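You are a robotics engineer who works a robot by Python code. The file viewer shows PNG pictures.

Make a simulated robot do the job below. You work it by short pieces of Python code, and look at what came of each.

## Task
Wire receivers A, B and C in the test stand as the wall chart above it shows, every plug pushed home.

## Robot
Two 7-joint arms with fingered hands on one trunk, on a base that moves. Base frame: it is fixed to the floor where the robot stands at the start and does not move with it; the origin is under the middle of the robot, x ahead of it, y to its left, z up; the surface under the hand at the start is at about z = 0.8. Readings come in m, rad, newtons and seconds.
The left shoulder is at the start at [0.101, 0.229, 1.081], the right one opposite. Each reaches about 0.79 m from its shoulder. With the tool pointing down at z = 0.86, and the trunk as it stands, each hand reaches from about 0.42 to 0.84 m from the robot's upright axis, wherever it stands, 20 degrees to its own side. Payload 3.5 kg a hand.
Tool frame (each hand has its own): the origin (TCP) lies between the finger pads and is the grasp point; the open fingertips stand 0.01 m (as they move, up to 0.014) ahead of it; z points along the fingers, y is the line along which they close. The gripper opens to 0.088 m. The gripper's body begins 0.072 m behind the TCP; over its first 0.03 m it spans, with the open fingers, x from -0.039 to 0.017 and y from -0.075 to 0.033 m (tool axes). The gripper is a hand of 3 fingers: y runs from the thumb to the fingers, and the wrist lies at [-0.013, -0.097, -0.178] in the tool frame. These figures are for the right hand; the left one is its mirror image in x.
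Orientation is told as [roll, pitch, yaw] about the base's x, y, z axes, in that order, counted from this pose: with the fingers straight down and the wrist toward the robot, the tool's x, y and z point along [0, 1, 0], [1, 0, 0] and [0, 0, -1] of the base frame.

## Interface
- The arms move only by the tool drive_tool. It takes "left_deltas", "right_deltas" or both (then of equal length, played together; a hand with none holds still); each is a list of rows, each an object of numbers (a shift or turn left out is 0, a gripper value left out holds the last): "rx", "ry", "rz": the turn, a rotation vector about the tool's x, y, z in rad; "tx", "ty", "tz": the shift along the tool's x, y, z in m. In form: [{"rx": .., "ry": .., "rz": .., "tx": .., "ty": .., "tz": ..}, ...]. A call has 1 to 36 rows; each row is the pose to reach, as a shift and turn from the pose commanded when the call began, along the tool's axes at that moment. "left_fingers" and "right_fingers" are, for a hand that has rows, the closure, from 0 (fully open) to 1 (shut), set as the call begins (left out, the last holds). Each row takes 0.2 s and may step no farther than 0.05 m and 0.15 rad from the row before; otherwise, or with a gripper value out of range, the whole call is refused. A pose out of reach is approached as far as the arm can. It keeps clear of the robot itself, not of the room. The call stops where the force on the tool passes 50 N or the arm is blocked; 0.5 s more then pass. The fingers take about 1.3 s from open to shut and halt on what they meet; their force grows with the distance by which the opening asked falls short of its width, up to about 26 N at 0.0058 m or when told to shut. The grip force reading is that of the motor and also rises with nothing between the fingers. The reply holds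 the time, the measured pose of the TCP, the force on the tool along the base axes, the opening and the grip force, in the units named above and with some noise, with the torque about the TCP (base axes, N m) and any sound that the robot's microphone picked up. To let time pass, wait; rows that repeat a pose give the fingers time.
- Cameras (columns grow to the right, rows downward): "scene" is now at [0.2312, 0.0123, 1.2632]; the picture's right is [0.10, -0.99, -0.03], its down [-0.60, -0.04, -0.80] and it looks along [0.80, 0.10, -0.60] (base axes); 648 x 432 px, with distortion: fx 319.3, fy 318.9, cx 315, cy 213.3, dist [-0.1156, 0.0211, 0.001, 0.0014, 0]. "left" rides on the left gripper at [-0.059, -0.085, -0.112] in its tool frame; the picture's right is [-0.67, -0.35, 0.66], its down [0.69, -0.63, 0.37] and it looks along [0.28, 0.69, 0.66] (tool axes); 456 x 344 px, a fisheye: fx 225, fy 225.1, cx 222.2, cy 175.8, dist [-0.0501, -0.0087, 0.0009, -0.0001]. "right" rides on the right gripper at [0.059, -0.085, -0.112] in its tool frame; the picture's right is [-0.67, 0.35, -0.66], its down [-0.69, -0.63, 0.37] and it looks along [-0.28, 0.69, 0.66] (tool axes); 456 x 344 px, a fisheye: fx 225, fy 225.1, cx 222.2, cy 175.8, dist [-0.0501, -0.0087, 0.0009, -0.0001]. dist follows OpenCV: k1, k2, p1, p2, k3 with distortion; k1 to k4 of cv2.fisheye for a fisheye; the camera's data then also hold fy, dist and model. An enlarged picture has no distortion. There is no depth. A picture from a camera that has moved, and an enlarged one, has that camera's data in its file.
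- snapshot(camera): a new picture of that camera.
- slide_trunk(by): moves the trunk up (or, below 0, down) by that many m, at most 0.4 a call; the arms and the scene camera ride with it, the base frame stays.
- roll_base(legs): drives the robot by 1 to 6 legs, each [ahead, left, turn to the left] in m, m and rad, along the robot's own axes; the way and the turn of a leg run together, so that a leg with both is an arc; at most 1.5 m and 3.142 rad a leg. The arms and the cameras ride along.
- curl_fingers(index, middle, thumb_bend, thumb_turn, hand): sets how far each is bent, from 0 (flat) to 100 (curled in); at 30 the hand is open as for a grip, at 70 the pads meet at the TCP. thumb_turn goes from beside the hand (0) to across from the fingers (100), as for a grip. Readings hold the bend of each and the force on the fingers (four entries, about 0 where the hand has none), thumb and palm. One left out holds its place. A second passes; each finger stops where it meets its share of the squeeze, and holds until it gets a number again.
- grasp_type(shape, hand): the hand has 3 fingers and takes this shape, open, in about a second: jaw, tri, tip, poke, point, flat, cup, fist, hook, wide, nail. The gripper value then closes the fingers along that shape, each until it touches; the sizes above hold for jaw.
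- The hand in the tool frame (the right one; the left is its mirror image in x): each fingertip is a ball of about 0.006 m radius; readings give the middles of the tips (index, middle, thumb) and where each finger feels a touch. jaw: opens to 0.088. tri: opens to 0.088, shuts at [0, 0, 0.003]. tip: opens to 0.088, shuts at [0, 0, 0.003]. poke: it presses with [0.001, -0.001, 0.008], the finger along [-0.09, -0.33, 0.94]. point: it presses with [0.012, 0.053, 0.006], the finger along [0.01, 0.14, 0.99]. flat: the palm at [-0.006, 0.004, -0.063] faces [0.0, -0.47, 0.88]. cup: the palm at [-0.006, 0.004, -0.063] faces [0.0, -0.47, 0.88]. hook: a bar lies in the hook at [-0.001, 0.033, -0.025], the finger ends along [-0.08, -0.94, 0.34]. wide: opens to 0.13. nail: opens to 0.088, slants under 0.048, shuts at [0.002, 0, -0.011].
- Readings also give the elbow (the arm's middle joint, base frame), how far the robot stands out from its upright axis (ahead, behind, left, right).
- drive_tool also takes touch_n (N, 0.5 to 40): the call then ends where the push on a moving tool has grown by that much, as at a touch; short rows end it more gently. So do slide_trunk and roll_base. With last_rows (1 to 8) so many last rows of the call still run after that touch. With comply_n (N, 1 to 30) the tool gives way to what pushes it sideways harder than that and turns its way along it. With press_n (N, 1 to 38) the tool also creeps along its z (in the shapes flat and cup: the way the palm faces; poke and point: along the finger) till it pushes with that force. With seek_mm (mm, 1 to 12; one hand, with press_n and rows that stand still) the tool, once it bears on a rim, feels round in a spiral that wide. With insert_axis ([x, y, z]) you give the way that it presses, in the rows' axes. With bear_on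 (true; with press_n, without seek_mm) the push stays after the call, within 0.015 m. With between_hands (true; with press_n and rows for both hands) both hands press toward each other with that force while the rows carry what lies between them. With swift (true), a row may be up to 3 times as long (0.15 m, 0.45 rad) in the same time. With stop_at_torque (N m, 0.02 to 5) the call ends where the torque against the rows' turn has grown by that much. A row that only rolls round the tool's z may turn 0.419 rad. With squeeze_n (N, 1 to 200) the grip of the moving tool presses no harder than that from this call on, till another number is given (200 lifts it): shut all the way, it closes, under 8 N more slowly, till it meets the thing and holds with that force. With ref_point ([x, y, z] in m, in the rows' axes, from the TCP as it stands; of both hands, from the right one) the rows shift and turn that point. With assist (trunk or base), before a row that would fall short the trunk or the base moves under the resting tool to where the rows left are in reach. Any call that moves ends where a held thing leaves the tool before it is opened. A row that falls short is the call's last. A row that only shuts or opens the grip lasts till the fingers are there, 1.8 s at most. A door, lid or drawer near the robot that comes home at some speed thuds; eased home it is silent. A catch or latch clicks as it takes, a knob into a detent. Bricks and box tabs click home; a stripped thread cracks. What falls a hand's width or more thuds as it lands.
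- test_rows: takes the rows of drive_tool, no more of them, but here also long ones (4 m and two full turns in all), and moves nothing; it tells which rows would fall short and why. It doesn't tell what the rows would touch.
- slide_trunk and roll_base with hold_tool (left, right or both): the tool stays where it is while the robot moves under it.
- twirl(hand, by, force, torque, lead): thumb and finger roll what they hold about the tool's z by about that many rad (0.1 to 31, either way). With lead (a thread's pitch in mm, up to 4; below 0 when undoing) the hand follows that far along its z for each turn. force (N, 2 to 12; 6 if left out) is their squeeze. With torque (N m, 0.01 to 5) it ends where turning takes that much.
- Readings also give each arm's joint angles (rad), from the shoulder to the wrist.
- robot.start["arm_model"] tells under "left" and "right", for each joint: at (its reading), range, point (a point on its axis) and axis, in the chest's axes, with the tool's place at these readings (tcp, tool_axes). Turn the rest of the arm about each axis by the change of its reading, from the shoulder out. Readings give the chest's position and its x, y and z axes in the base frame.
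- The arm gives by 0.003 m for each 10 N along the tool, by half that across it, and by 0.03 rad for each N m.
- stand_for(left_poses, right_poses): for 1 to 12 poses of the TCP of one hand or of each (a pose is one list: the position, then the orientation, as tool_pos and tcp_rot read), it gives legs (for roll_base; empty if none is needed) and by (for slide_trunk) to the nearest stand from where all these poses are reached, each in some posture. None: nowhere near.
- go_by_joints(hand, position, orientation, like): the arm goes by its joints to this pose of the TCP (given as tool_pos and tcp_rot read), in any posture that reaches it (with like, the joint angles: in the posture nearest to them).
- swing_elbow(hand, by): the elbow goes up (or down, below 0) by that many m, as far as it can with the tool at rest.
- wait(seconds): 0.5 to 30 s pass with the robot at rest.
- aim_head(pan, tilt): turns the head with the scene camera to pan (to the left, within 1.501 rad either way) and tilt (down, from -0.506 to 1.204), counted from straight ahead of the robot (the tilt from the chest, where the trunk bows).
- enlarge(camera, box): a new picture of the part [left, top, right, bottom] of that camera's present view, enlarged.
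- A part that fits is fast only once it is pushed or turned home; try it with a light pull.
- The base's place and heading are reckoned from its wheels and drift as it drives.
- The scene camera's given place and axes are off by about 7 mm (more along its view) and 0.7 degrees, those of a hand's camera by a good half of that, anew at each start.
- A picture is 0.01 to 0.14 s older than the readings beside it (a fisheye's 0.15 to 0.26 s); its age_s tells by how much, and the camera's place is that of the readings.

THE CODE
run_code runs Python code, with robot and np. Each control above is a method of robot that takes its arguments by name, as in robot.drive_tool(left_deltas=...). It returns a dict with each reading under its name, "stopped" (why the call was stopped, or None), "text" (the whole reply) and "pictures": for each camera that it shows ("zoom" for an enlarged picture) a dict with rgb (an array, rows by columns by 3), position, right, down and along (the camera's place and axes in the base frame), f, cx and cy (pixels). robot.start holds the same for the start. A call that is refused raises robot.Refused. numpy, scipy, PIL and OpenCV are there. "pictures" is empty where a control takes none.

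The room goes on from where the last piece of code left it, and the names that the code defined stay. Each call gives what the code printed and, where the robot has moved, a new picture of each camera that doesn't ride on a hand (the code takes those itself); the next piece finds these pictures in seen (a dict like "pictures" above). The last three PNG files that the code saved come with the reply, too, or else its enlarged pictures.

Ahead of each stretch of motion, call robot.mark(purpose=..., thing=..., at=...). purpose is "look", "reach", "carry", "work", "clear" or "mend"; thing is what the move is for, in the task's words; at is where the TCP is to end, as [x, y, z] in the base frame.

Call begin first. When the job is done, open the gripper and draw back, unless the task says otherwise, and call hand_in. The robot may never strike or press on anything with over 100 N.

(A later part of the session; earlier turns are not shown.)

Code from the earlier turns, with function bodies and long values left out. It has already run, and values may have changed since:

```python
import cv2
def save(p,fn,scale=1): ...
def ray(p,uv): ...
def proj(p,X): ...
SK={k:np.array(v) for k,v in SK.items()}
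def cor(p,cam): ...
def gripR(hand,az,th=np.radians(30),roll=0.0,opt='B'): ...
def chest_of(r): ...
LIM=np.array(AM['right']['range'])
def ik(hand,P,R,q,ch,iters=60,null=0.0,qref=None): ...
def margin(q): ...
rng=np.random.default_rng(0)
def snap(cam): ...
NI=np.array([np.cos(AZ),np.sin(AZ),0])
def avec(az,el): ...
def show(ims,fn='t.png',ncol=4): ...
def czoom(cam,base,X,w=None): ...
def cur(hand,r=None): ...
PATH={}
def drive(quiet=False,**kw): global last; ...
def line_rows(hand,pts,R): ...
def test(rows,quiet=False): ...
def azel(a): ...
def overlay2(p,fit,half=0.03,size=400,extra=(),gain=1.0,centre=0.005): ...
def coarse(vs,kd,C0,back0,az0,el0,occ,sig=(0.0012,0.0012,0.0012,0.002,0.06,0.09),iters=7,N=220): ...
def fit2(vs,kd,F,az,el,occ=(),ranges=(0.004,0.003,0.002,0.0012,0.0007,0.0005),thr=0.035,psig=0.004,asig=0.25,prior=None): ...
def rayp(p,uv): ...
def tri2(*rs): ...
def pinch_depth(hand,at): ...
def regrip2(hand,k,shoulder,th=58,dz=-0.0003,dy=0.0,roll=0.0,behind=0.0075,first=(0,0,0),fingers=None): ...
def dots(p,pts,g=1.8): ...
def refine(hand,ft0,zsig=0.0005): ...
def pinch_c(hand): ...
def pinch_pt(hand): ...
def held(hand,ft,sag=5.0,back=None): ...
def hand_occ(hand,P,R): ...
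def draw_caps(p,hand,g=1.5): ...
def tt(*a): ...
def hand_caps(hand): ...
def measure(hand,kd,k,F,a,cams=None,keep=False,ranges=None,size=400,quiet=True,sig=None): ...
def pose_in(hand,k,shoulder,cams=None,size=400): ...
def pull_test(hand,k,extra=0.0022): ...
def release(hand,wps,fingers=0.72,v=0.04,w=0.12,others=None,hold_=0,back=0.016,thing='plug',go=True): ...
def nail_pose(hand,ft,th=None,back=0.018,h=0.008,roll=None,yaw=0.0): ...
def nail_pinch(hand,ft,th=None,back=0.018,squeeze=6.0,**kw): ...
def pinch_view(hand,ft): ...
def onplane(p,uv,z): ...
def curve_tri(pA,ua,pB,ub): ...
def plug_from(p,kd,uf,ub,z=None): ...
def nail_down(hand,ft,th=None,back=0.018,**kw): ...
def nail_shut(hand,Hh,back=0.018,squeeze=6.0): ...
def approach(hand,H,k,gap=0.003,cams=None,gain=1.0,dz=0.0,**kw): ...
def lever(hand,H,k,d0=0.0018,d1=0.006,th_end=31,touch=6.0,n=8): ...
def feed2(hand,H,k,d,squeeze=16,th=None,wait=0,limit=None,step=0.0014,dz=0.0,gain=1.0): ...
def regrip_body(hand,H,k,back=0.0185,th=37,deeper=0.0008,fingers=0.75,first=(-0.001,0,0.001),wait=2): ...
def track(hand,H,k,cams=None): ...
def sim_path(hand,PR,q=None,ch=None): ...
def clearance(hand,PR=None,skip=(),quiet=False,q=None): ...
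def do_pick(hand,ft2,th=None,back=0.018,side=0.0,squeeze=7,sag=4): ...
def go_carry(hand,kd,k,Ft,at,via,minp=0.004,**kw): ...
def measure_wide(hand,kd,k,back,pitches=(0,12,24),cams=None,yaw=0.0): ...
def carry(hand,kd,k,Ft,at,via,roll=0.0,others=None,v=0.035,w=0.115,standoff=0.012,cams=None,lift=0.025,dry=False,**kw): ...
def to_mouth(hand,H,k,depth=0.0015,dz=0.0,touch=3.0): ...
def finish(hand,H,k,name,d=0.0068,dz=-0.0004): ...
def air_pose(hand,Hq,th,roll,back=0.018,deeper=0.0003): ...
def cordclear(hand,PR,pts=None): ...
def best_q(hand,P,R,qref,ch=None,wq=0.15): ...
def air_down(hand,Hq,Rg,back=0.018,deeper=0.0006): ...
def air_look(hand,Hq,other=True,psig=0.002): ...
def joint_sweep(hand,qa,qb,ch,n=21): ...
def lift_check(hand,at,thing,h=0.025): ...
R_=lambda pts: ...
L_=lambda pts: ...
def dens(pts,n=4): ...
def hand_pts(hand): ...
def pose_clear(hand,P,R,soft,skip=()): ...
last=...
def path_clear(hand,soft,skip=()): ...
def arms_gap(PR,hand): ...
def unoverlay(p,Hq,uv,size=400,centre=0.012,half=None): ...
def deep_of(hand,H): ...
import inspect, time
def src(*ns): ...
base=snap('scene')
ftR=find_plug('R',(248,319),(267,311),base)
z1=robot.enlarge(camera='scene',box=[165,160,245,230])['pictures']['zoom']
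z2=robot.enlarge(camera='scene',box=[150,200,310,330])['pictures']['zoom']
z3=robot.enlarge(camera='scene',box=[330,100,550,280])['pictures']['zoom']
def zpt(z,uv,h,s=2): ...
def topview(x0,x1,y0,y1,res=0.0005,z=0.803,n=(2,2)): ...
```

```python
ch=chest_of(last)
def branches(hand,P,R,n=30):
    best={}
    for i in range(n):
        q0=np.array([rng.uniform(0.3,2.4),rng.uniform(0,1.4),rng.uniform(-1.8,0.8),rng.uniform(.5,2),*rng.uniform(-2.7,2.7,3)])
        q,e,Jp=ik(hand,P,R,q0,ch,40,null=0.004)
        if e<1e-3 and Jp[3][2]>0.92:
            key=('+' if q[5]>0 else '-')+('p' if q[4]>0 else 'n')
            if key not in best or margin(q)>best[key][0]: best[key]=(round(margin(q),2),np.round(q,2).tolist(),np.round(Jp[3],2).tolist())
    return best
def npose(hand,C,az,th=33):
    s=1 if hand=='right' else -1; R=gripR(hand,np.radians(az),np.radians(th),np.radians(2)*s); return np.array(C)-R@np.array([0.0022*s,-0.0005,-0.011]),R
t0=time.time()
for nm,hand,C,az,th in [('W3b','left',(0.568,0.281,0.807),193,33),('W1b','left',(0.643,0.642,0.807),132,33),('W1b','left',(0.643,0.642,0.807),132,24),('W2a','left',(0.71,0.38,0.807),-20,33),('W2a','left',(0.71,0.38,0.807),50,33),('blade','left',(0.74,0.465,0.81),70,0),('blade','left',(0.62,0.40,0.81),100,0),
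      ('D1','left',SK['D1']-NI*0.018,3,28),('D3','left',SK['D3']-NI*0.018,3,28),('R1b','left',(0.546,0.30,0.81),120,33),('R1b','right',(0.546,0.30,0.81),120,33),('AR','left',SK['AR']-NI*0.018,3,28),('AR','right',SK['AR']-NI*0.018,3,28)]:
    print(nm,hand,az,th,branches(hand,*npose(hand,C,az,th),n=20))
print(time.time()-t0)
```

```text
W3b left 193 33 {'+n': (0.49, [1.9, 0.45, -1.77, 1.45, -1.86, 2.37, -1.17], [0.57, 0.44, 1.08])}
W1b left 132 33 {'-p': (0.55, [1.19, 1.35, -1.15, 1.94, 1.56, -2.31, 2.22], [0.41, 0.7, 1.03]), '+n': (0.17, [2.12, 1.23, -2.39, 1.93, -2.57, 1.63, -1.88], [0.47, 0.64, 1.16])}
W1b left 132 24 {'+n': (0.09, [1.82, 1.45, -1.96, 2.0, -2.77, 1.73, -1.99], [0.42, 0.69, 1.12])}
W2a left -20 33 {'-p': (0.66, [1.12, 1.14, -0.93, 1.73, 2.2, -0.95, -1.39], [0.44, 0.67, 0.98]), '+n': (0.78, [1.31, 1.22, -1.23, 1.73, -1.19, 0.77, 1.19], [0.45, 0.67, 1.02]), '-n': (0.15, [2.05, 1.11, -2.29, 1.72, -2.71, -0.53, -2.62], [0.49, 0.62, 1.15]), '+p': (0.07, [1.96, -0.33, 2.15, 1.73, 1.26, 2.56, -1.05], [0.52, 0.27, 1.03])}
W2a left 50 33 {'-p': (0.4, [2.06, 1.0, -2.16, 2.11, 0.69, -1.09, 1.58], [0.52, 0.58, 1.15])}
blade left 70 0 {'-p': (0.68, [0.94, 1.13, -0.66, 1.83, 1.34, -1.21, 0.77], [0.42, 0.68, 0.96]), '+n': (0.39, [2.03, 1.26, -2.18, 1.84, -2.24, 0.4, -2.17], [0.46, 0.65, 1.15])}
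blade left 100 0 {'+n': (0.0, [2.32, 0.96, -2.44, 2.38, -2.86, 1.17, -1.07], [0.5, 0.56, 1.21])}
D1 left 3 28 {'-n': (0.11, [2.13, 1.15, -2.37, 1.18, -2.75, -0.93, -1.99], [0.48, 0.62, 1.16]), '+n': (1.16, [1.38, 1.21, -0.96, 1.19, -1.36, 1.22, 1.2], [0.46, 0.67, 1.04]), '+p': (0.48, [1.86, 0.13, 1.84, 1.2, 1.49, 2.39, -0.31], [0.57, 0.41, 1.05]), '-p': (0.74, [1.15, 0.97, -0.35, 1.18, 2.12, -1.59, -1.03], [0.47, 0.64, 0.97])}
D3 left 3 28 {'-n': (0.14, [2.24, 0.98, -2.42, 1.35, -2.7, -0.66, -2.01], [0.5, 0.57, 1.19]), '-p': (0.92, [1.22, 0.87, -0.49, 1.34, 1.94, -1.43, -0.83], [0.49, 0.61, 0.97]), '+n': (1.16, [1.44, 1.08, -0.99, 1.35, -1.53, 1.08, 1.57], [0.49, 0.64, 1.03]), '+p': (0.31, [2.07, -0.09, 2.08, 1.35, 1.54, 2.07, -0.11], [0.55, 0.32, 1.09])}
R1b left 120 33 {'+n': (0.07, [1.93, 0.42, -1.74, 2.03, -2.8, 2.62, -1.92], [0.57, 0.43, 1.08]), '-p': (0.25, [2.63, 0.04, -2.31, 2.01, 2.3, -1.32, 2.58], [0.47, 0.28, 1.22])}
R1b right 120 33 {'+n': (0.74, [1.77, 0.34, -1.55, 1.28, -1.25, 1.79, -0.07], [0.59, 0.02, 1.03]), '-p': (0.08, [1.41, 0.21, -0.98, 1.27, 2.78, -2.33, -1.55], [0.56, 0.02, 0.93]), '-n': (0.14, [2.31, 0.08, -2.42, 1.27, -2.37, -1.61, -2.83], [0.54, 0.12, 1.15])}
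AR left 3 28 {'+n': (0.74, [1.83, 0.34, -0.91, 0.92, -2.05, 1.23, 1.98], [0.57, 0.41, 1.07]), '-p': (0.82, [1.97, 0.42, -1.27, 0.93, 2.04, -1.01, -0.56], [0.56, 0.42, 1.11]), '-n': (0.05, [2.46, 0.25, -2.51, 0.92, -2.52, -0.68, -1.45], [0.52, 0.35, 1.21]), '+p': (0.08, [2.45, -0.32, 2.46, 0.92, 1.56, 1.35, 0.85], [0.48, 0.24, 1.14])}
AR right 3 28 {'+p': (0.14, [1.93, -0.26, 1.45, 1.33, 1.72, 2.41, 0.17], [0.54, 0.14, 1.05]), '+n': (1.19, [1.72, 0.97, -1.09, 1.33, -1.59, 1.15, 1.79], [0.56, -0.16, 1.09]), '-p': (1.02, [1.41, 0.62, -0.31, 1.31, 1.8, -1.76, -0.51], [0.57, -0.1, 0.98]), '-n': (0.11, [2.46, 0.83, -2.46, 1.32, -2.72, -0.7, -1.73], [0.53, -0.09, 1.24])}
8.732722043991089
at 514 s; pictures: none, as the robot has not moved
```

```python
ft=ftR
fR=fit2([ft['view']],'R',ft['F'],ft['az'],-0.2,psig=0.006,asig=0.2,prior=lambda x:np.array([(x[2]-0.8061)/0.0002]))
print(fR['F'],np.degrees([fR['az'],fR['el']]),fR['n'],fR['inl']); show([overlay2(ft['view'],fR,size=500,gain=1.6,centre=0.012)])
CR1=fR['F']-fR['a']*0.018; print(CR1)
for th in (12,20,28,36):
    print(th,branches('right',*npose('right',CR1,120,th),n=24))
for nm,C,az in [('Y1b',(0.738,0.462,0.807),-18),('Y1a',(0.68,0.487,0.807),-18),('Y4',(0.60,-0.07,0.807),66),('S3',SK['S3']-NI*0.018,3),('AV',SK['AV']-NI*0.018,3)]:
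    print(nm,branches('right',*npose('right',C,az,31),n=24))
```

```text
[0.5382 0.315  0.8061] [112.703 -18.843] [77] 0.8571428571428571
[0.5448 0.2992 0.8119]
12 {'-n': (0.08, [2.44, -0.09, -2.48, 1.21, -2.42, -1.66, -2.54], [0.5, 0.17, 1.16]), '-p': (0.04, [1.61, 0.16, -1.2, 1.22, 2.83, -2.35, -1.34], [0.57, 0.06, 0.98]), '+n': (0.62, [1.84, 0.21, -1.54, 1.23, -1.53, 2.0, 0.13], [0.58, 0.06, 1.04])}
20 {'+n': (0.66, [1.73, 0.26, -1.4, 1.26, -1.61, 2.02, 0.08], [0.58, 0.04, 1.01]), '-p': (0.06, [1.49, 0.17, -1.04, 1.26, 2.8, -2.43, -1.33], [0.56, 0.04, 0.95]), '-n': (0.03, [2.44, -0.07, -2.54, 1.24, -2.29, -1.65, -2.71], [0.51, 0.16, 1.16])}
28 {'-n': (0.24, [2.26, 0.15, -2.26, 1.28, -2.63, -1.58, -2.63], [0.55, 0.1, 1.14]), '+n': (0.72, [1.78, 0.32, -1.53, 1.29, -1.34, 1.84, -0.0], [0.59, 0.03, 1.03]), '-p': (0.07, [1.5, 0.24, -1.1, 1.28, 2.79, -2.24, -1.57], [0.57, 0.02, 0.95])}
36 {'-n': (0.26, [2.21, 0.19, -2.25, 1.29, -2.58, -1.57, -2.75], [0.56, 0.09, 1.13]), '+n': (0.76, [1.84, 0.36, -1.66, 1.3, -1.07, 1.71, -0.15], [0.59, 0.02, 1.05]), '-p': (0.07, [1.41, 0.24, -0.99, 1.29, 2.79, -2.27, -1.62], [0.56, 0.01, 0.93])}
Y1b {'+n': (0.29, [2.17, -0.12, -2.15, 0.9, -1.9, 0.5, -2.66], [0.52, 0.16, 1.09]), '-p': (0.38, [1.84, -0.02, -1.54, 0.91, 1.11, -0.88, 0.56], [0.55, 0.12, 1.02])}
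Y1a {'-p': (0.33, [1.95, -0.08, -1.66, 1.03, 1.13, -0.94, 0.84], [0.54, 0.14, 1.05]), '+n': (0.31, [2.05, -0.09, -1.8, 1.03, -2.38, 0.85, -2.69], [0.53, 0.15, 1.07])}
Y4 {'+n': (0.76, [0.6, 1.2, -0.3, 1.75, -1.76, 2.06, 0.14], [0.4, -0.29, 0.94]), '+p': (0.11, [2.1, 0.16, 2.46, 1.77, 0.39, 2.26, -1.85], [0.58, 0.05, 1.11]), '-p': (0.07, [0.71, 1.35, -0.53, 1.76, 2.8, -1.86, -1.8], [0.41, -0.3, 0.98])}
S3 {'+n': (0.99, [1.82, 0.79, -0.88, 1.21, -1.88, 1.38, 1.83], [0.58, -0.11, 1.1]), '-p': (0.87, [1.77, 0.75, -0.76, 1.21, 1.99, -1.47, -0.49], [0.58, -0.1, 1.09]), '+p': (0.02, [2.63, -0.04, 2.55, 1.21, 1.28, 1.6, 0.43], [0.49, 0.14, 1.23])}
AV {'+n': (1.04, [1.71, 0.82, -1.01, 1.33, -1.82, 1.14, 1.94], [0.58, -0.12, 1.07]), '-p': (0.8, [1.43, 0.4, -0.22, 1.32, 1.57, -1.79, -0.47], [0.58, -0.05, 0.96]), '+p': (0.15, [1.61, -0.25, 0.81, 1.33, 2.27, 2.33, 0.63], [0.54, 0.12, 0.97]), '-n': (0.07, [2.46, 0.72, -2.39, 1.33, -2.79, -0.54, -1.69], [0.54, -0.05, 1.24])}
at 514 s; pictures: t.png
```

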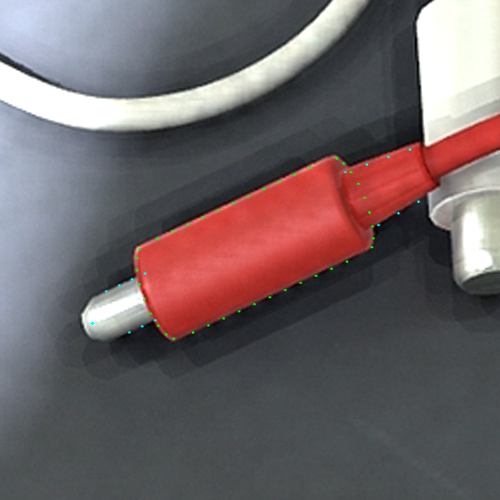

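```python
vl=snap('left'); save(vl,'l.png',2)
zr=robot.enlarge(camera='right',box=[190,0,400,150])['pictures']['zoom']; save(zr,'z1.png',2); print(zr['rgb'].shape)
save(snap('scene'),'s.png',2)
```

```text
(456, 456, 3)
at 514 s; pictures: l.png, z1.png, s.png
```

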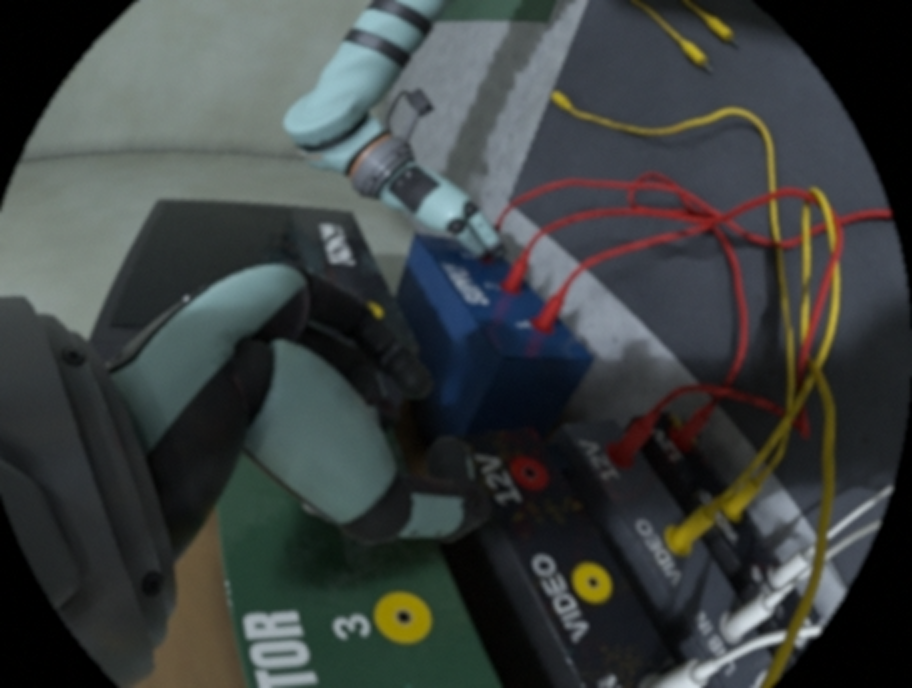

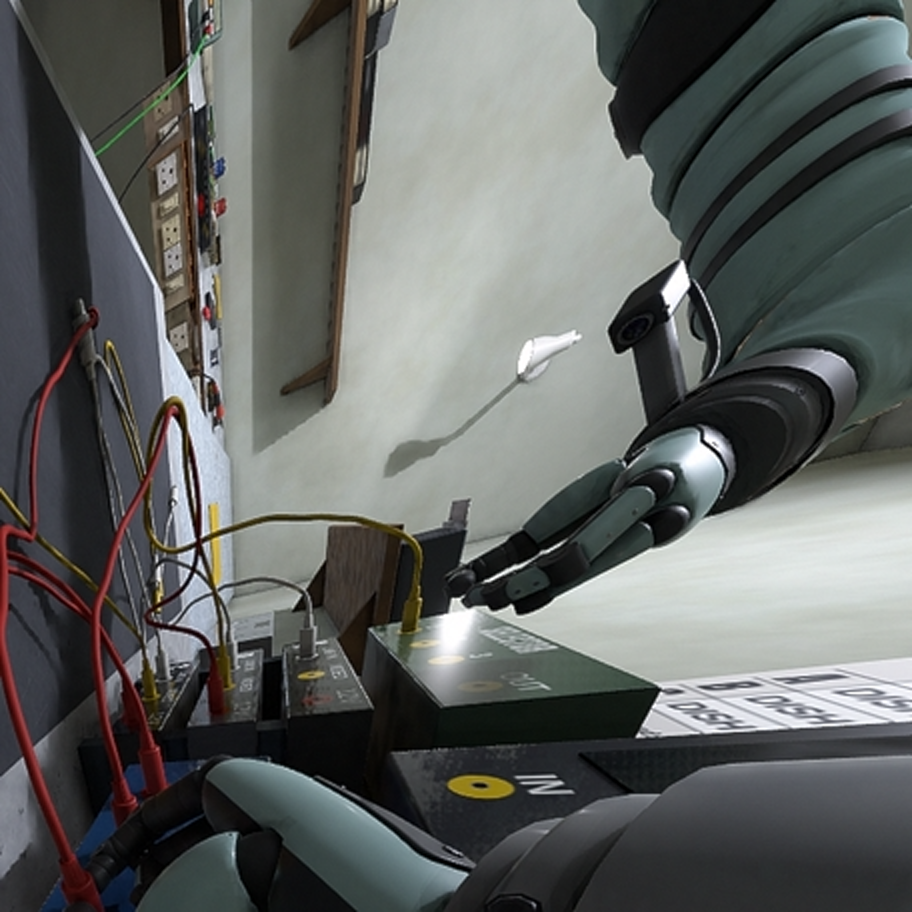

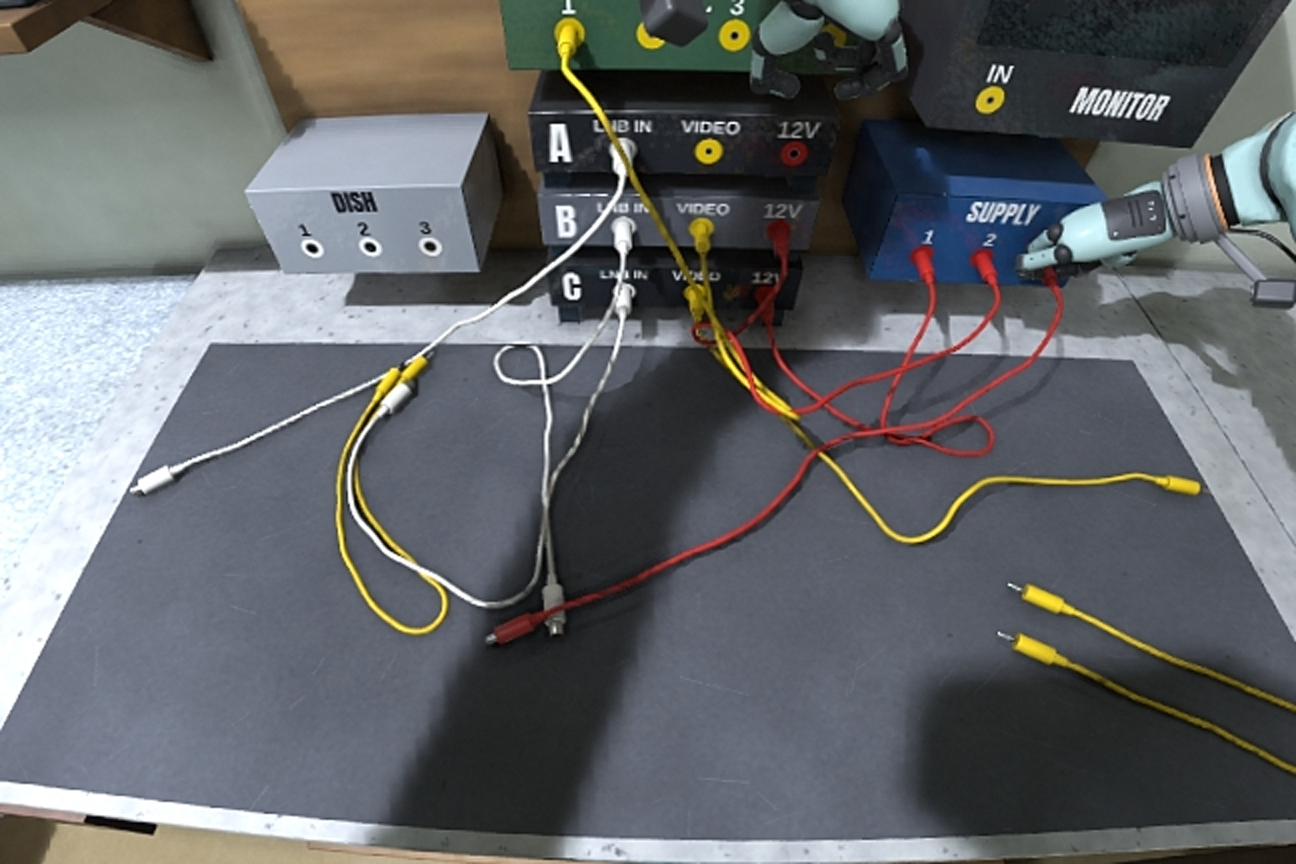

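```python
def anyray(p,uv): return ray(p,uv) if p.get('dist') is not None else rayp(p,uv)
def ctri(pA,ua,pB,ub,sa=2,sb=2):
    ub=np.array(ub,float)/sb; s=np.linspace(0,len(ub)-1,200); U=np.c_[np.interp(s,range(len(ub)),ub[:,0]),np.interp(s,range(len(ub)),ub[:,1])]
    RB=[anyray(pB,w) for w in U]; out=[]
    for u in ua:
        ra=anyray(pA,np.array(u,float)/sa); c=[tri2(ra,rb) for rb in RB]; i=int(np.argmin([e[0] for _,e in c])); out.append(np.r_[c[i][0],c[i][1][0]])
    return np.array(out)
bc=cor(snap('scene'),'scene'); zrc=cor(zr,'right')
cS1=ctri(bc,[(567,68),(580,90),(600,115),(630,165),(660,220),(690,275),(712,305)],zrc,[(417,590),(415,545),(400,530),(350,518),(280,517),(230,528),(190,547),(165,550),(152,535)])
print(np.round(cS1,3))
cY2=ctri(bc,[(735,350),(765,385),(797,415)],zrc,[(148,520),(150,450),(160,410),(175,400)]); print(np.round(cY2,3))
cR2=ctri(bc,[(995,300),(975,335),(930,360),(870,375),(830,400),(790,412)],zrc,[(120,770),(105,700),(97,630),(105,570),(135,500),(160,440),(172,408)]); print(np.round(cR2,3))
cW1=ctri(bc,[(620,190),(600,225),(560,262),(510,297),(470,320)],zrc,[(308,620),(305,595),(280,582),(245,580),(210,592),(185,612)]); print(np.round(cW1,3))
cR1=ctri(bc,[(1060,305),(1040,350),(990,390),(930,420),(870,432),(815,455)],zrc,[(68,860),(35,780),(12,700),(3,620),(3,540),(30,535),(35,480)]); print(np.round(cR1,3))
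```

```text
[[0.797 0.284 1.072 0.   ]
 [0.779 0.273 1.066 0.   ]
 [0.769 0.261 1.055 0.   ]
 [0.757 0.241 1.03  0.   ]
 [0.746 0.221 0.998 0.   ]
 [0.737 0.2   0.962 0.   ]
 [0.736 0.183 0.938 0.   ]]
[[0.727 0.158 0.885 0.014]
 [0.716 0.138 0.881 0.   ]
 [0.672 0.122 0.901 0.   ]]
[[ 0.809 -0.056  0.9    0.   ]
 [ 0.773 -0.032  0.892  0.   ]
 [ 0.743  0.011  0.891  0.   ]
 [ 0.73   0.058  0.884  0.   ]
 [ 0.682  0.099  0.907  0.   ]
 [ 0.672  0.127  0.904  0.   ]]
[[0.798 0.252 0.987 0.   ]
 [0.783 0.265 0.967 0.   ]
 [0.776 0.295 0.938 0.   ]
 [0.779 0.34  0.899 0.   ]
 [0.795 0.385 0.857 0.001]]
[[ 0.814 -0.116  0.897  0.   ]
 [ 0.773 -0.091  0.882  0.   ]
 [ 0.73  -0.039  0.877  0.   ]
 [ 0.71   0.007  0.859  0.   ]
 [ 0.714  0.046  0.834  0.   ]
 [ 0.721  0.08   0.79   0.   ]]
at 514 s; pictures: none, as the robot has not moved
```

```python
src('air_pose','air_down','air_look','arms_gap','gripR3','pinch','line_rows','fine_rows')
soft={'S1':dens(np.vstack([[SK['S1']-NI*0.036],cS1[:,:3],cY2[1:,:3]])),'R2':dens(cR2),'W1':dens(np.vstack([cW1[:,:3],[(0.80,0.44,0.806)]])),'R1':dens(cR1[:5])}
```

```text
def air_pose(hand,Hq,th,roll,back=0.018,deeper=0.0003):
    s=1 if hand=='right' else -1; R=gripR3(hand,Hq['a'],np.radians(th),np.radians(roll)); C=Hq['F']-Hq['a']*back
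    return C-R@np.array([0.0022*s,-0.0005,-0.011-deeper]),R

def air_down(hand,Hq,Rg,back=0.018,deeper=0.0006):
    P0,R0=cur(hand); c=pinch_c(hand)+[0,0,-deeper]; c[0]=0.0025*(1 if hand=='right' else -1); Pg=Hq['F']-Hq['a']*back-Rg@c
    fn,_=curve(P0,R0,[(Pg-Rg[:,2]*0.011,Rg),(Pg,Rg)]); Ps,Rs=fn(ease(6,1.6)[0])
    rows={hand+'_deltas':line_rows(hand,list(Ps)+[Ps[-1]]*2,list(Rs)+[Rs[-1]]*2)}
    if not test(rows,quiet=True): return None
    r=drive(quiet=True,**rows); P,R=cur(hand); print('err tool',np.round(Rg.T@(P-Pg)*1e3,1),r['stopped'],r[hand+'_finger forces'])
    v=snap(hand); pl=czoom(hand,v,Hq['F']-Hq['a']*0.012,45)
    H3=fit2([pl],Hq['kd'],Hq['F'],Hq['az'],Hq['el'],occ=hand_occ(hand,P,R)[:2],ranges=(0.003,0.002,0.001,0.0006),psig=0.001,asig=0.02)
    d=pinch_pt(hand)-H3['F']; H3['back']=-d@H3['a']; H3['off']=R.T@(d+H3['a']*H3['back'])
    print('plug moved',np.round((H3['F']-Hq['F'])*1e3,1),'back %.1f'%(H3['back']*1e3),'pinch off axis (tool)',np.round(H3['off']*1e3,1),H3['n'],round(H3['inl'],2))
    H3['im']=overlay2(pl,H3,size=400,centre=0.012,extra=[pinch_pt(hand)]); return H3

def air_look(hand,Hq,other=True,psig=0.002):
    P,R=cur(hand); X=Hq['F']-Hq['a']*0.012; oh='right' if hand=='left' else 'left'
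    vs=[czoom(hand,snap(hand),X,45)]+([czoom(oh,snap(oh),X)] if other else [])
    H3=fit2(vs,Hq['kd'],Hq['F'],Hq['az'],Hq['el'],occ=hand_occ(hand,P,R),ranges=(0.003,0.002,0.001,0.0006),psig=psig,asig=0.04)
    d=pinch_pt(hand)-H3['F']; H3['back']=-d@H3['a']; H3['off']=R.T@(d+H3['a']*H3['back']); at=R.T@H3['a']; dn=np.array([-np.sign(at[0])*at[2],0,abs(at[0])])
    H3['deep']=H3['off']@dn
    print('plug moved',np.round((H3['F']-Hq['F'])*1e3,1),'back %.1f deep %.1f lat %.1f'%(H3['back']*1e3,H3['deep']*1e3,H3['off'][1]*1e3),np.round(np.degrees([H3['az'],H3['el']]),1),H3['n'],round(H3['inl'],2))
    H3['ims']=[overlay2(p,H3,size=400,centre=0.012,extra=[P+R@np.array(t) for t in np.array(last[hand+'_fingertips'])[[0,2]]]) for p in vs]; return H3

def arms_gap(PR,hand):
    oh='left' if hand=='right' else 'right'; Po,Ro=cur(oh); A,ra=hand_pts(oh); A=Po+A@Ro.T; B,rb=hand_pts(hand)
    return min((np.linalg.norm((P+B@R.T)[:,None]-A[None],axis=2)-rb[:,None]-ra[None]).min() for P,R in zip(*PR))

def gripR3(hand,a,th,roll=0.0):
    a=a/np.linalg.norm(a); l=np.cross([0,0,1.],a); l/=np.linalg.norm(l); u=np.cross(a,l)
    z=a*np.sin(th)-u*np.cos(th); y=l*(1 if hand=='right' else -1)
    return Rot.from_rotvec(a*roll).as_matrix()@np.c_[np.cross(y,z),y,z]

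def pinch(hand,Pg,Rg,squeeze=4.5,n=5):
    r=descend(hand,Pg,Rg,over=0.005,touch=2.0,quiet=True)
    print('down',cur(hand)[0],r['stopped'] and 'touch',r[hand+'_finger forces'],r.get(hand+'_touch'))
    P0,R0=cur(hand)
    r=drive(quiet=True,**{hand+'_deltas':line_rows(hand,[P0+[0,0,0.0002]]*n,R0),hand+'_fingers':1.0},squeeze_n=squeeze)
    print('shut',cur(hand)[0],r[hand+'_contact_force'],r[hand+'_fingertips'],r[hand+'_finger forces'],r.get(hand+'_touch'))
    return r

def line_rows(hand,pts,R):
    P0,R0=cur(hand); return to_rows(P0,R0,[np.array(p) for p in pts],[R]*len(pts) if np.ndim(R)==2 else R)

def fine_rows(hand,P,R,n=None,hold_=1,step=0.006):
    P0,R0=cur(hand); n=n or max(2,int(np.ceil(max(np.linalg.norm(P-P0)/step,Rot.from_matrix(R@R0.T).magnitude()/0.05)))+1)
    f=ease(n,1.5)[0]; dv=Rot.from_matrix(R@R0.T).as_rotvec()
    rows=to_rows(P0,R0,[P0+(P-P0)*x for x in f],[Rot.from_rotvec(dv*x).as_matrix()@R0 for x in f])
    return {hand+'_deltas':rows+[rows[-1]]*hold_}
at 514 s; pictures: none, as the robot has not moved
```

```python
rad=np.radians
fR['kd']='R'
Hq=dict(fR,az=rad(114),a=avec(rad(114),fR['el']))
PgR,RgR=air_pose('right',Hq,40,2,back=0.0175)
def gR(az,th=28): return gripR('right',rad(az),rad(th))
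def gL(az,th=28,roll=0): return gripR('left',rad(az),rad(th),rad(roll))
wR=[((0.775,-0.125,0.945),gR(8)),((0.66,-0.05,0.965),gR(40)),((0.565,0.13,0.94),gR(80,25)),(PgR-RgR[:,2]*0.06+[0,-0.01,0],gR(110,22)),(PgR-RgR[:,2]*0.024,RgR)]
RL=gL(-20,12); THUMB=np.array([0,-0.031,0.0]); V0=np.array([0.745,0.4635,0.80])
PL=V0+[0,0,0.04]-RL@THUMB
wL=[((0.73,0.15,1.09),gL(3,26)),((0.66,0.28,1.08),gL(-3,22)),((0.69,0.41,0.95),gL(-14,15)),(PL,RL)]
rows=release('right',wR,v=0.042,w=0.125,others={'left':wL},hold_=2)
test(rows); clearance('right',skip=('P3',)); clearance('left'); print(path_clear('right',soft,skip=('P3',)),path_clear('left',soft))
def both_gap():
    A,ra=hand_pts('left'); B,rb=hand_pts('right')
    return min((np.linalg.norm((Pl+A@Rl.T)[:,None]-(Pr+B@Rr.T)[None],axis=2)-ra[:,None]-rb[None]).min() for Pl,Rl,Pr,Rr in zip(*PATH['left'],*PATH['right']))
print(both_gap()); s=sim_path('right',PATH['right']); print(np.round(s[::3],2))
```

```text
{'right_deltas': 24, 'left_deltas': 24} right hand would fall short: row 12, 13, 14 (row 12: joint 5 at its end (1 is at the shoulder); short by 0.023 m and 0.087 rad; another posture of the arm reaches the last pose; with assist the robot looks for a place from which the rows are in reach)
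right clear {'table': (0.03, 19, 8), 'panel': (0.019, 0, 8), 'plug': (0.016, 0, (7, 'P2'))} ik err 6.4 q end [ 1.52  0.26 -1.05  1.35  2.78 -2.27 -1.34]
left clear {'table': (0.048, 19, 8), 'panel': (0.038, 19, 5), 'plug': (0.111, 0, (2, 'S1'))} ik err 0.0 q end [ 1.8   1.16 -1.74  1.38 -0.92  1.24  0.97]
{'panel': 20, 'mat': 26, 'plug': 13, 'S1': 40, 'R2': 29, 'W1': 71, 'R1': 26} {'panel': 38, 'mat': 43, 'plug': 107, 'S1': 79, 'R2': 188, 'W1': 61, 'R1': 235}
0.091431714169674
[[ 1.18  1.08 -0.41  1.1   2.27 -1.65 -1.17  0.    0.51 -0.23  0.99]
 [ 0.92  1.36 -0.24  1.55  2.51 -1.67 -1.02  0.    0.43 -0.3   1.02]
 [ 0.89  1.34 -0.17  1.72  2.74 -1.89 -1.03  0.02  0.43 -0.3   1.01]
 [ 0.99  1.24 -0.27  1.92  2.85 -1.98 -1.01  5.26  0.46 -0.28  1.  ]
 [ 1.3   1.04 -0.64  1.99  2.86 -1.94 -1.06  0.01  0.53 -0.21  1.  ]
 [ 1.5   0.67 -0.91  1.76  2.84 -2.05 -1.19  0.    0.58 -0.1   1.  ]
 [ 1.53  0.3  -1.05  1.39  2.79 -2.24 -1.34  0.    0.58  0.01  0.97]]
at 514 s; pictures: scene
```

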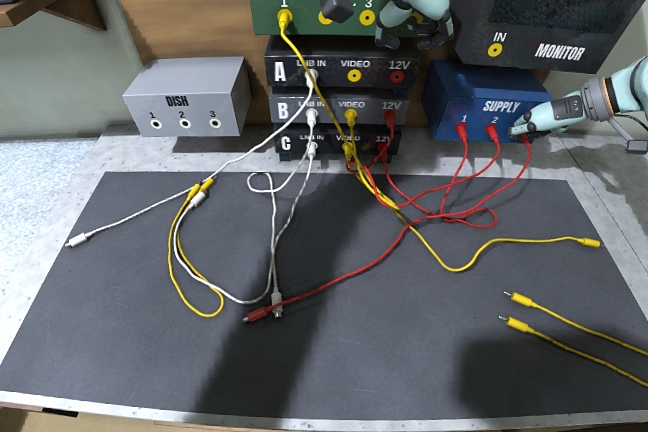

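```python
wR=[((0.775,-0.125,0.945),gR(2,26)),((0.66,-0.04,0.965),gR(12,22)),((0.565,0.14,0.94),gR(55,20)),(PgR-RgR[:,2]*0.06+[0,-0.005,0],gR(102,21)),(PgR-RgR[:,2]*0.024,RgR)]
rows=release('right',wR,v=0.042,w=0.135,others={'left':wL},hold_=2)
test(rows); clearance('right',skip=('P3',)); print(path_clear('right',soft,skip=('P3',)),both_gap()); s=sim_path('right',PATH['right']); print(np.round(s[::3],2),np.round(s[-1],2))
```

```text
{'right_deltas': 26, 'left_deltas': 26} every row is in reach
right clear {'table': (0.03, 21, 8), 'panel': (0.019, 0, 8), 'plug': (0.016, 0, (7, 'P2'))} ik err 0.0 q end [ 1.51  0.26 -1.04  1.35  2.78 -2.29 -1.33]
{'panel': 20, 'mat': 26, 'plug': 13, 'S1': 43, 'R2': 29, 'W1': 71, 'R1': 26} 0.091431714169674
[[ 1.18  1.08 -0.41  1.1   2.27 -1.65 -1.17  0.    0.51 -0.23  0.99]
 [ 0.94  1.39 -0.28  1.59  2.41 -1.57 -0.87  0.    0.43 -0.3   1.02]
 [ 0.86  1.47 -0.22  1.97  2.49 -1.51 -0.71  0.    0.41 -0.31  1.04]
 [ 1.08  1.29 -0.39  2.15  2.52 -1.6  -0.63  0.    0.46 -0.28  1.02]
 [ 1.28  0.99 -0.6   2.1   2.56 -1.73 -0.68  0.    0.53 -0.21  0.99]
 [ 1.4   0.68 -0.78  1.87  2.61 -1.9  -0.88  0.    0.57 -0.11  0.98]
 [ 1.48  0.41 -0.93  1.57  2.7  -2.12 -1.14  0.    0.58 -0.03  0.97]
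 [ 1.51  0.26 -1.04  1.35  2.78 -2.29 -1.33  0.    0.57  0.02  0.96]] [ 1.51  0.26 -1.04  1.35  2.78 -2.29 -1.33  0.    0.57  0.02  0.96]
at 514 s; pictures: scene
```

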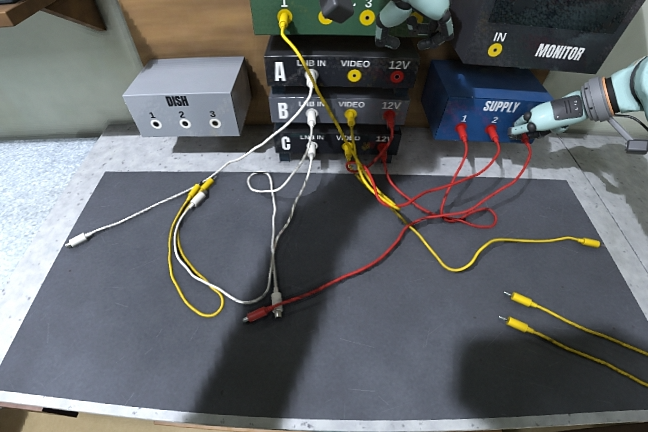

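```python
robot.mark(purpose='reach',thing='red plug for receiver A 12V',at=PgR.tolist())
r=drive(**rows,right_fingers=0.74,left_fingers=0.42); print(r['left_fingertips'],r['right_fingertips'])
v=snap('left'); save(v,'l.png',2); v=snap('right'); save(v,'r.png',2)
```

```text
t=520.5 stopped=None
 L P[0.7353, 0.4335, 0.8403] rot[0.215, 0.001, -1.916] F[-0.3, -0.2, 0.4] w=0.0508 g=0.2 q[1.89, 1.16, -1.86, 1.4, -0.83, 1.2, 0.96] el[0.49, 0.63, 1.12]
 R P[0.5448, 0.2973, 0.8244] rot[-0.366, -0.036, -2.729] F[0.2, 0.3, 0.6] w=0.0231 g=0.0 q[1.52, 0.27, -1.05, 1.37, 2.79, -2.26, -1.33] el[0.57, 0.02, 0.96]
 left_mean force: [-0.04, 0.21, 0.35] | right_mean force: [0.01, -0.16, -0.17] | left joints allow a turn about the tool's z of: [2.443, -1.222] | right joints allow a turn about the tool's z of: [3.665, -2.443]
[[0.0004, 0.0308, -0.0075], [0.008, -0.0025, -0.0395], [-0.001, -0.032, -0.0092]] [[0.0013, 0.0174, -0.0095], [-0.007, -0.0033, -0.0397], [0.0009, -0.0181, -0.0108]]
at 521 s; pictures: scene, l.png, r.png
```

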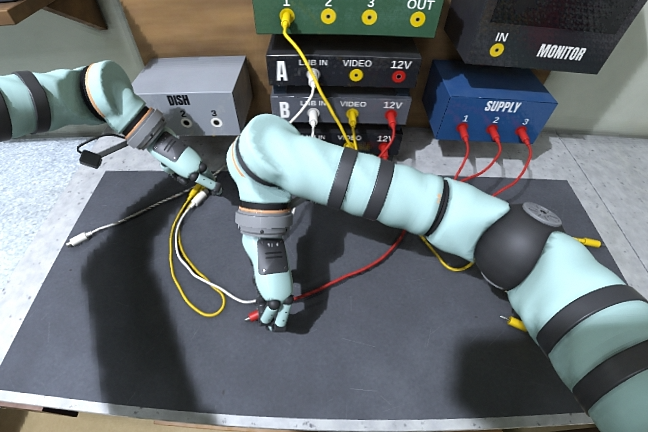

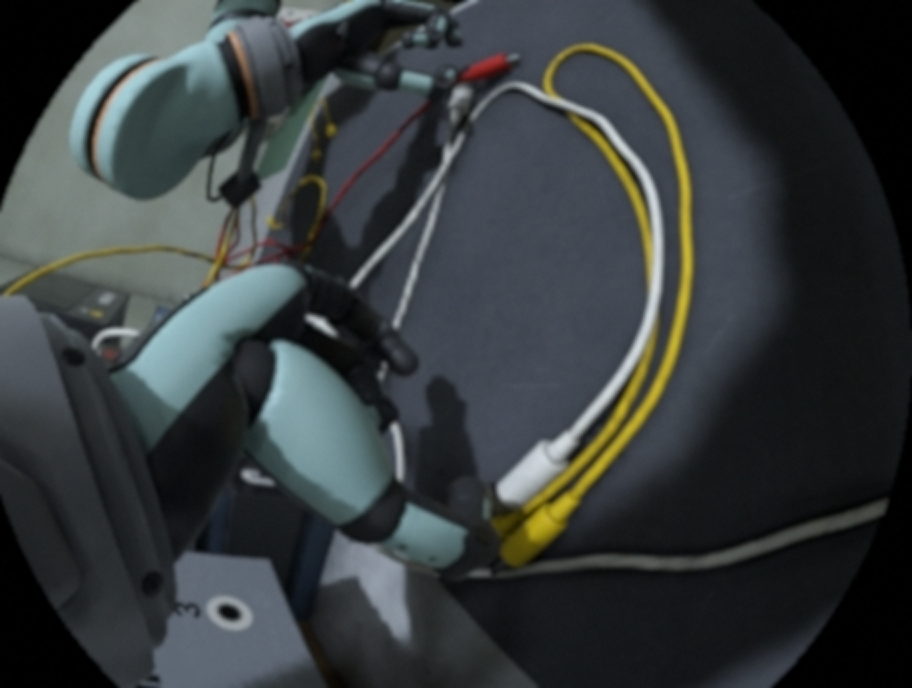

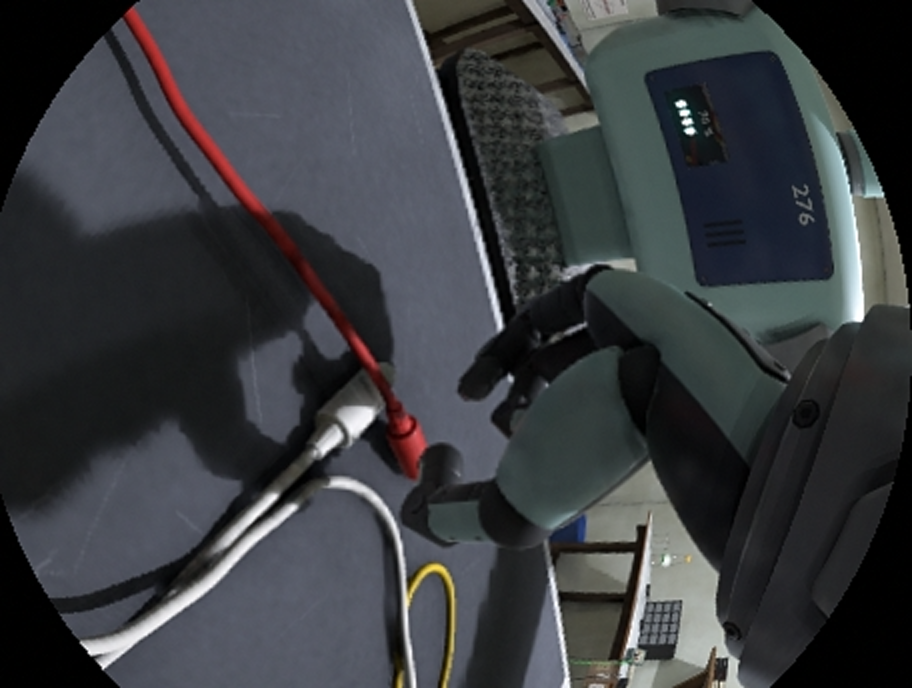

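```python
P,R=cur('right'); X=Hq['F']-Hq['a']*0.012
vs=[czoom('right',snap('right'),X,45),czoom('left',snap('left'),X),ftR['view']]
H3=fit2(vs,'R',Hq['F'],Hq['az'],Hq['el'],occ=hand_occ('right',P,R)[:2],ranges=(0.003,0.002,0.001,0.0006),psig=0.003,asig=0.1)
print(H3['F'],np.degrees([H3['az'],H3['el']]),H3['n'],H3['inl'])
H4=fit2(vs[:1],'R',H3['F'],H3['az'],H3['el'],occ=hand_occ('right',P,R)[:2],ranges=(0.003,0.002,0.001,0.0006),psig=0.001,asig=0.03)
print(H4['F'],np.degrees([H4['az'],H4['el']]),H4['n'],H4['inl'])
show([overlay2(p,H3,size=400,centre=0.012,gain=1.5) for p in vs]+[overlay2(vs[0],H4,size=400,centre=0.012,gain=1.5)],ncol=2)
```

```text
[0.5378 0.3154 0.8067] [116.136  -13.8944] [45, 10, 69] 0.7903225806451613
[0.54   0.3144 0.8084] [117.0392 -14.627 ] [43] 1.0
at 521 s; pictures: t.png
```

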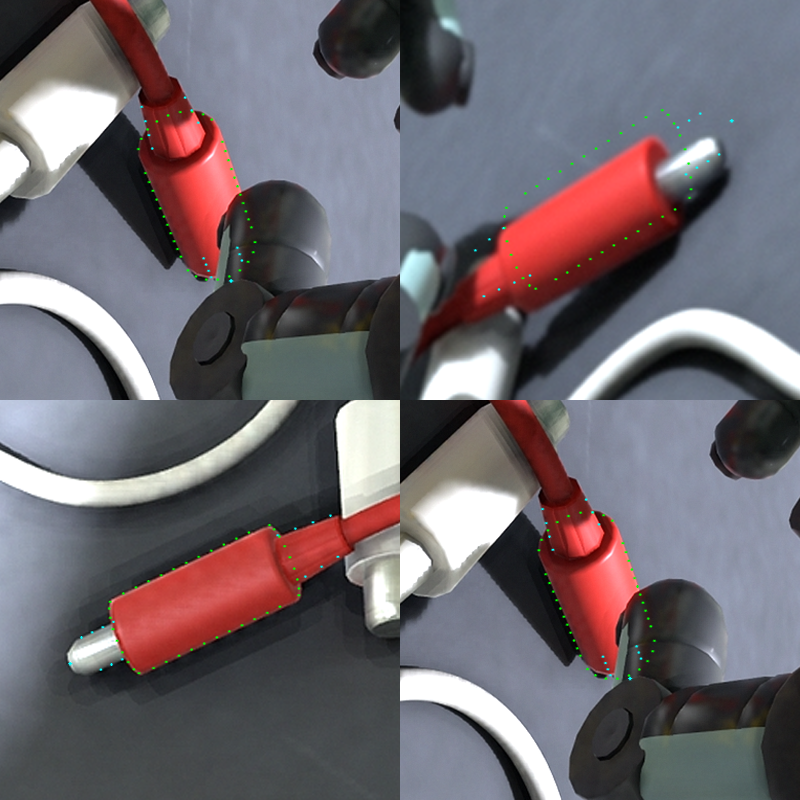

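```python
H4['kd']='R'; Pg,Rg=air_pose('right',H4,36,2,back=0.0175)
robot.mark(purpose='reach',thing='red plug for receiver A 12V',at=Pg.tolist())
H5=air_down('right',H4,Rg,back=0.0175,deeper=0.0006)
H6=air_look('right',H5,other=False,psig=0.0015); show([H5['im']]+H6['ims']); print(pinch_pt('right'),last['right_joint angles'])
```

```text
err tool [ 0.1 -1.1  0.2] None [0.0, 0.0, 0.1, 0.0, 0.1, 0.0]
plug moved [-0.3  1.1 -0.2] back 17.2 pinch off axis (tool) [-0.1 -0.4 -0.1] [51] 0.96
plug moved [-0.7  0.2 -0.4] back 17.8 deep -0.2 lat -0.4 [120. -15.] [51] 0.98
[0.548  0.3011 0.8125] [1.497, 0.222, -1.061, 1.304, 2.756, -2.293, -1.395]
at 522 s; pictures: scene, t.png
```

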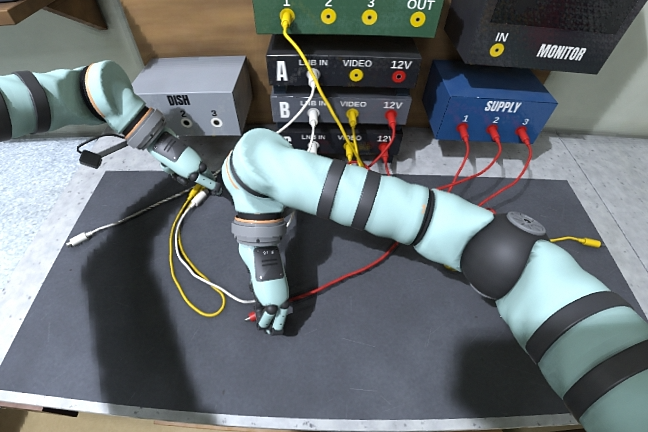

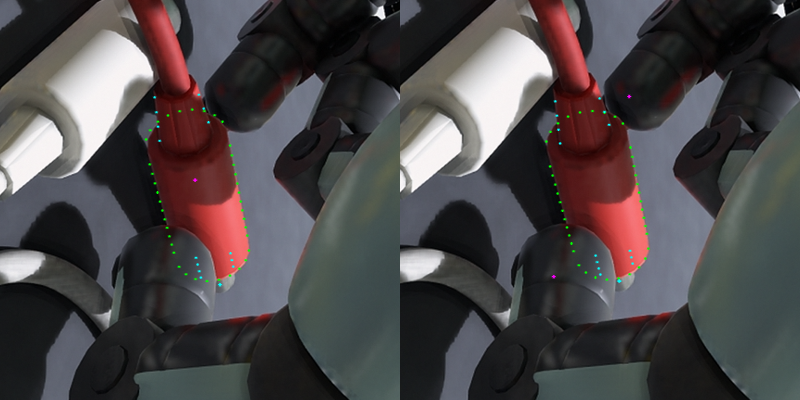

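```python
P0,R0=cur('right'); Pd=P0+R0[:,2]*0.0011-H6['a']*0.0003
r=drive(quiet=True,right_deltas=line_rows('right',[Pd]*5,R0),right_fingers=1.0,squeeze_n=8)
print(r['right_fingertips'],r['right_finger forces'],r.get('right_touch'))
H7=air_look('right',H6,other=False,psig=0.0015); show(H7['ims']); P,R=cur('right'); print(pinch_depth('right',R.T@H7['a']))
```

```text
[[0.0028, 0.0082, -0.0111], [-0.0068, -0.0018, -0.0472], [0.0018, -0.0127, -0.0123]] [6.7, 0.0, 0.1, 0.1, 6.6, 0.0] [[0.0016, 0.0041, -0.0078], None, [0.0018, -0.0077, -0.008]]
plug moved [ 1.5  0.3 -1.4] back 19.7 deep -1.5 lat -0.7 [120.6 -15.5] [37] 0.95
[25.0, 34.0]
at 524 s; pictures: scene, t.png
```

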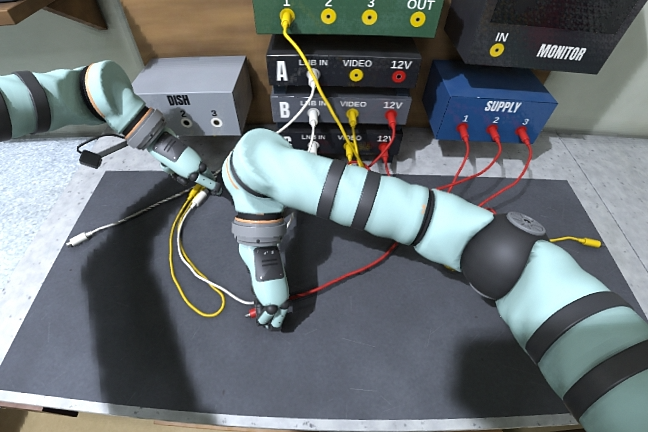

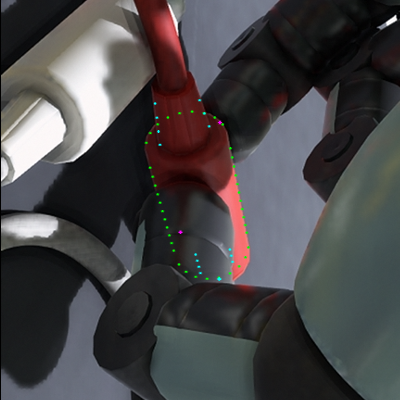

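```python
P0,R0=cur('right'); at=R0.T@H7['a']; dn=R0@np.array([-np.sign(at[0])*at[2],0,abs(at[0])]); Pd=P0+dn*0.0023+H7['a']*0.0012
robot.mark(purpose='reach',thing='red plug for receiver A 12V',at=Pd.tolist())
r=drive(quiet=True,right_deltas=line_rows('right',[P0,P0+(Pd-P0)*0.6,Pd],R0),right_fingers=0.83)
print(np.round((cur('right')[0]-Pd)*1e3,1),r['right_fingertips'],r['right_finger forces'])
H8=air_look('right',H7,other=False,psig=0.0015); show(H8['ims'])
```

```text
[ 0.6 -1.5  0.6] [[0.0022, 0.0141, -0.01], [-0.0072, -0.0032, -0.0397], [0.0017, -0.0149, -0.0122]] [0.0, 0.0, 0.0, 0.0, 0.0, 0.0]
plug moved [ 0.2  0.  -0.3] back 19.4 deep 0.2 lat 1.7 [121.  -14.7] [2] 1.0
at 526 s; pictures: scene, t.png
```

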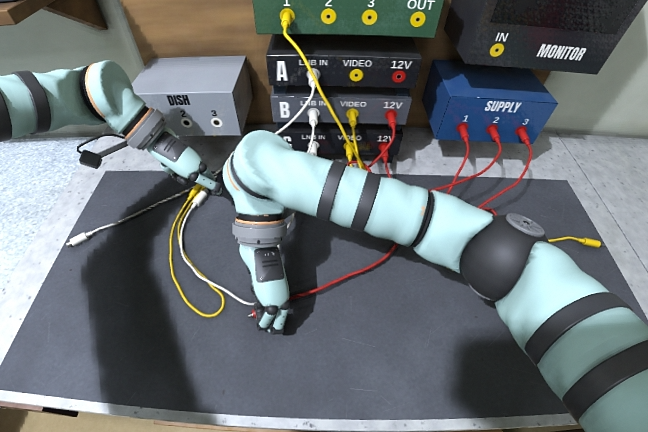

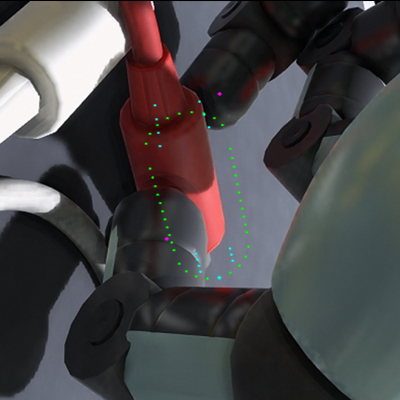

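```python
P,R=cur('right'); X=H7['F']-H7['a']*0.014; pl=czoom('right',snap('right'),X,45); pls=czoom('left',snap('left'),X); occ=hand_occ('right',P,R)
res=[]
for i in range(3):
    F,a=coarse([pl],'R',H7['F']-H7['a']*0.020+[0,0,-0.002],0.018,H7['az'],H7['el'],occ[:2],sig=(0.003,0.003,0.002,0.002,0.06,0.08),iters=8,N=240)
    Hh=fit2([pl],'R',F,*azel(a),occ=occ[:2],ranges=(0.002,0.001,0.0006),psig=0.002,asig=0.05); res.append(Hh)
    d=pinch_pt('right')-Hh['F']; print(np.round(Hh['F'],4),np.round(np.degrees([Hh['az'],Hh['el']]),1),Hh['n'],round(Hh['inl'],2),'back %.1f'%(-d@Hh['a']*1e3),deep_of('right',Hh),np.round(R.T@(d-Hh['a']*(d@Hh['a']))*1e3,1))
show([overlay2(pl,h,size=400,centre=0.012,gain=1.4) for h in res]+[overlay2(pls,res[0],size=400,centre=0.012,gain=1.2)],ncol=2)
```

```text
[0.5449 0.3114 0.8048] [118.3 -14.6] [45] 0.93 back 13.9 -2.5 [-1.4  2.5 -2.1]
[0.545  0.3114 0.8048] [118.1 -14.6] [45] 0.93 back 13.9 -2.5 [-1.4  2.4 -2.1]
[0.5443 0.3112 0.8045] [119.4 -15.1] [45] 0.98 back 14.1 -2.7 [-1.5  2.1 -2.2]
at 526 s; pictures: t.png
```

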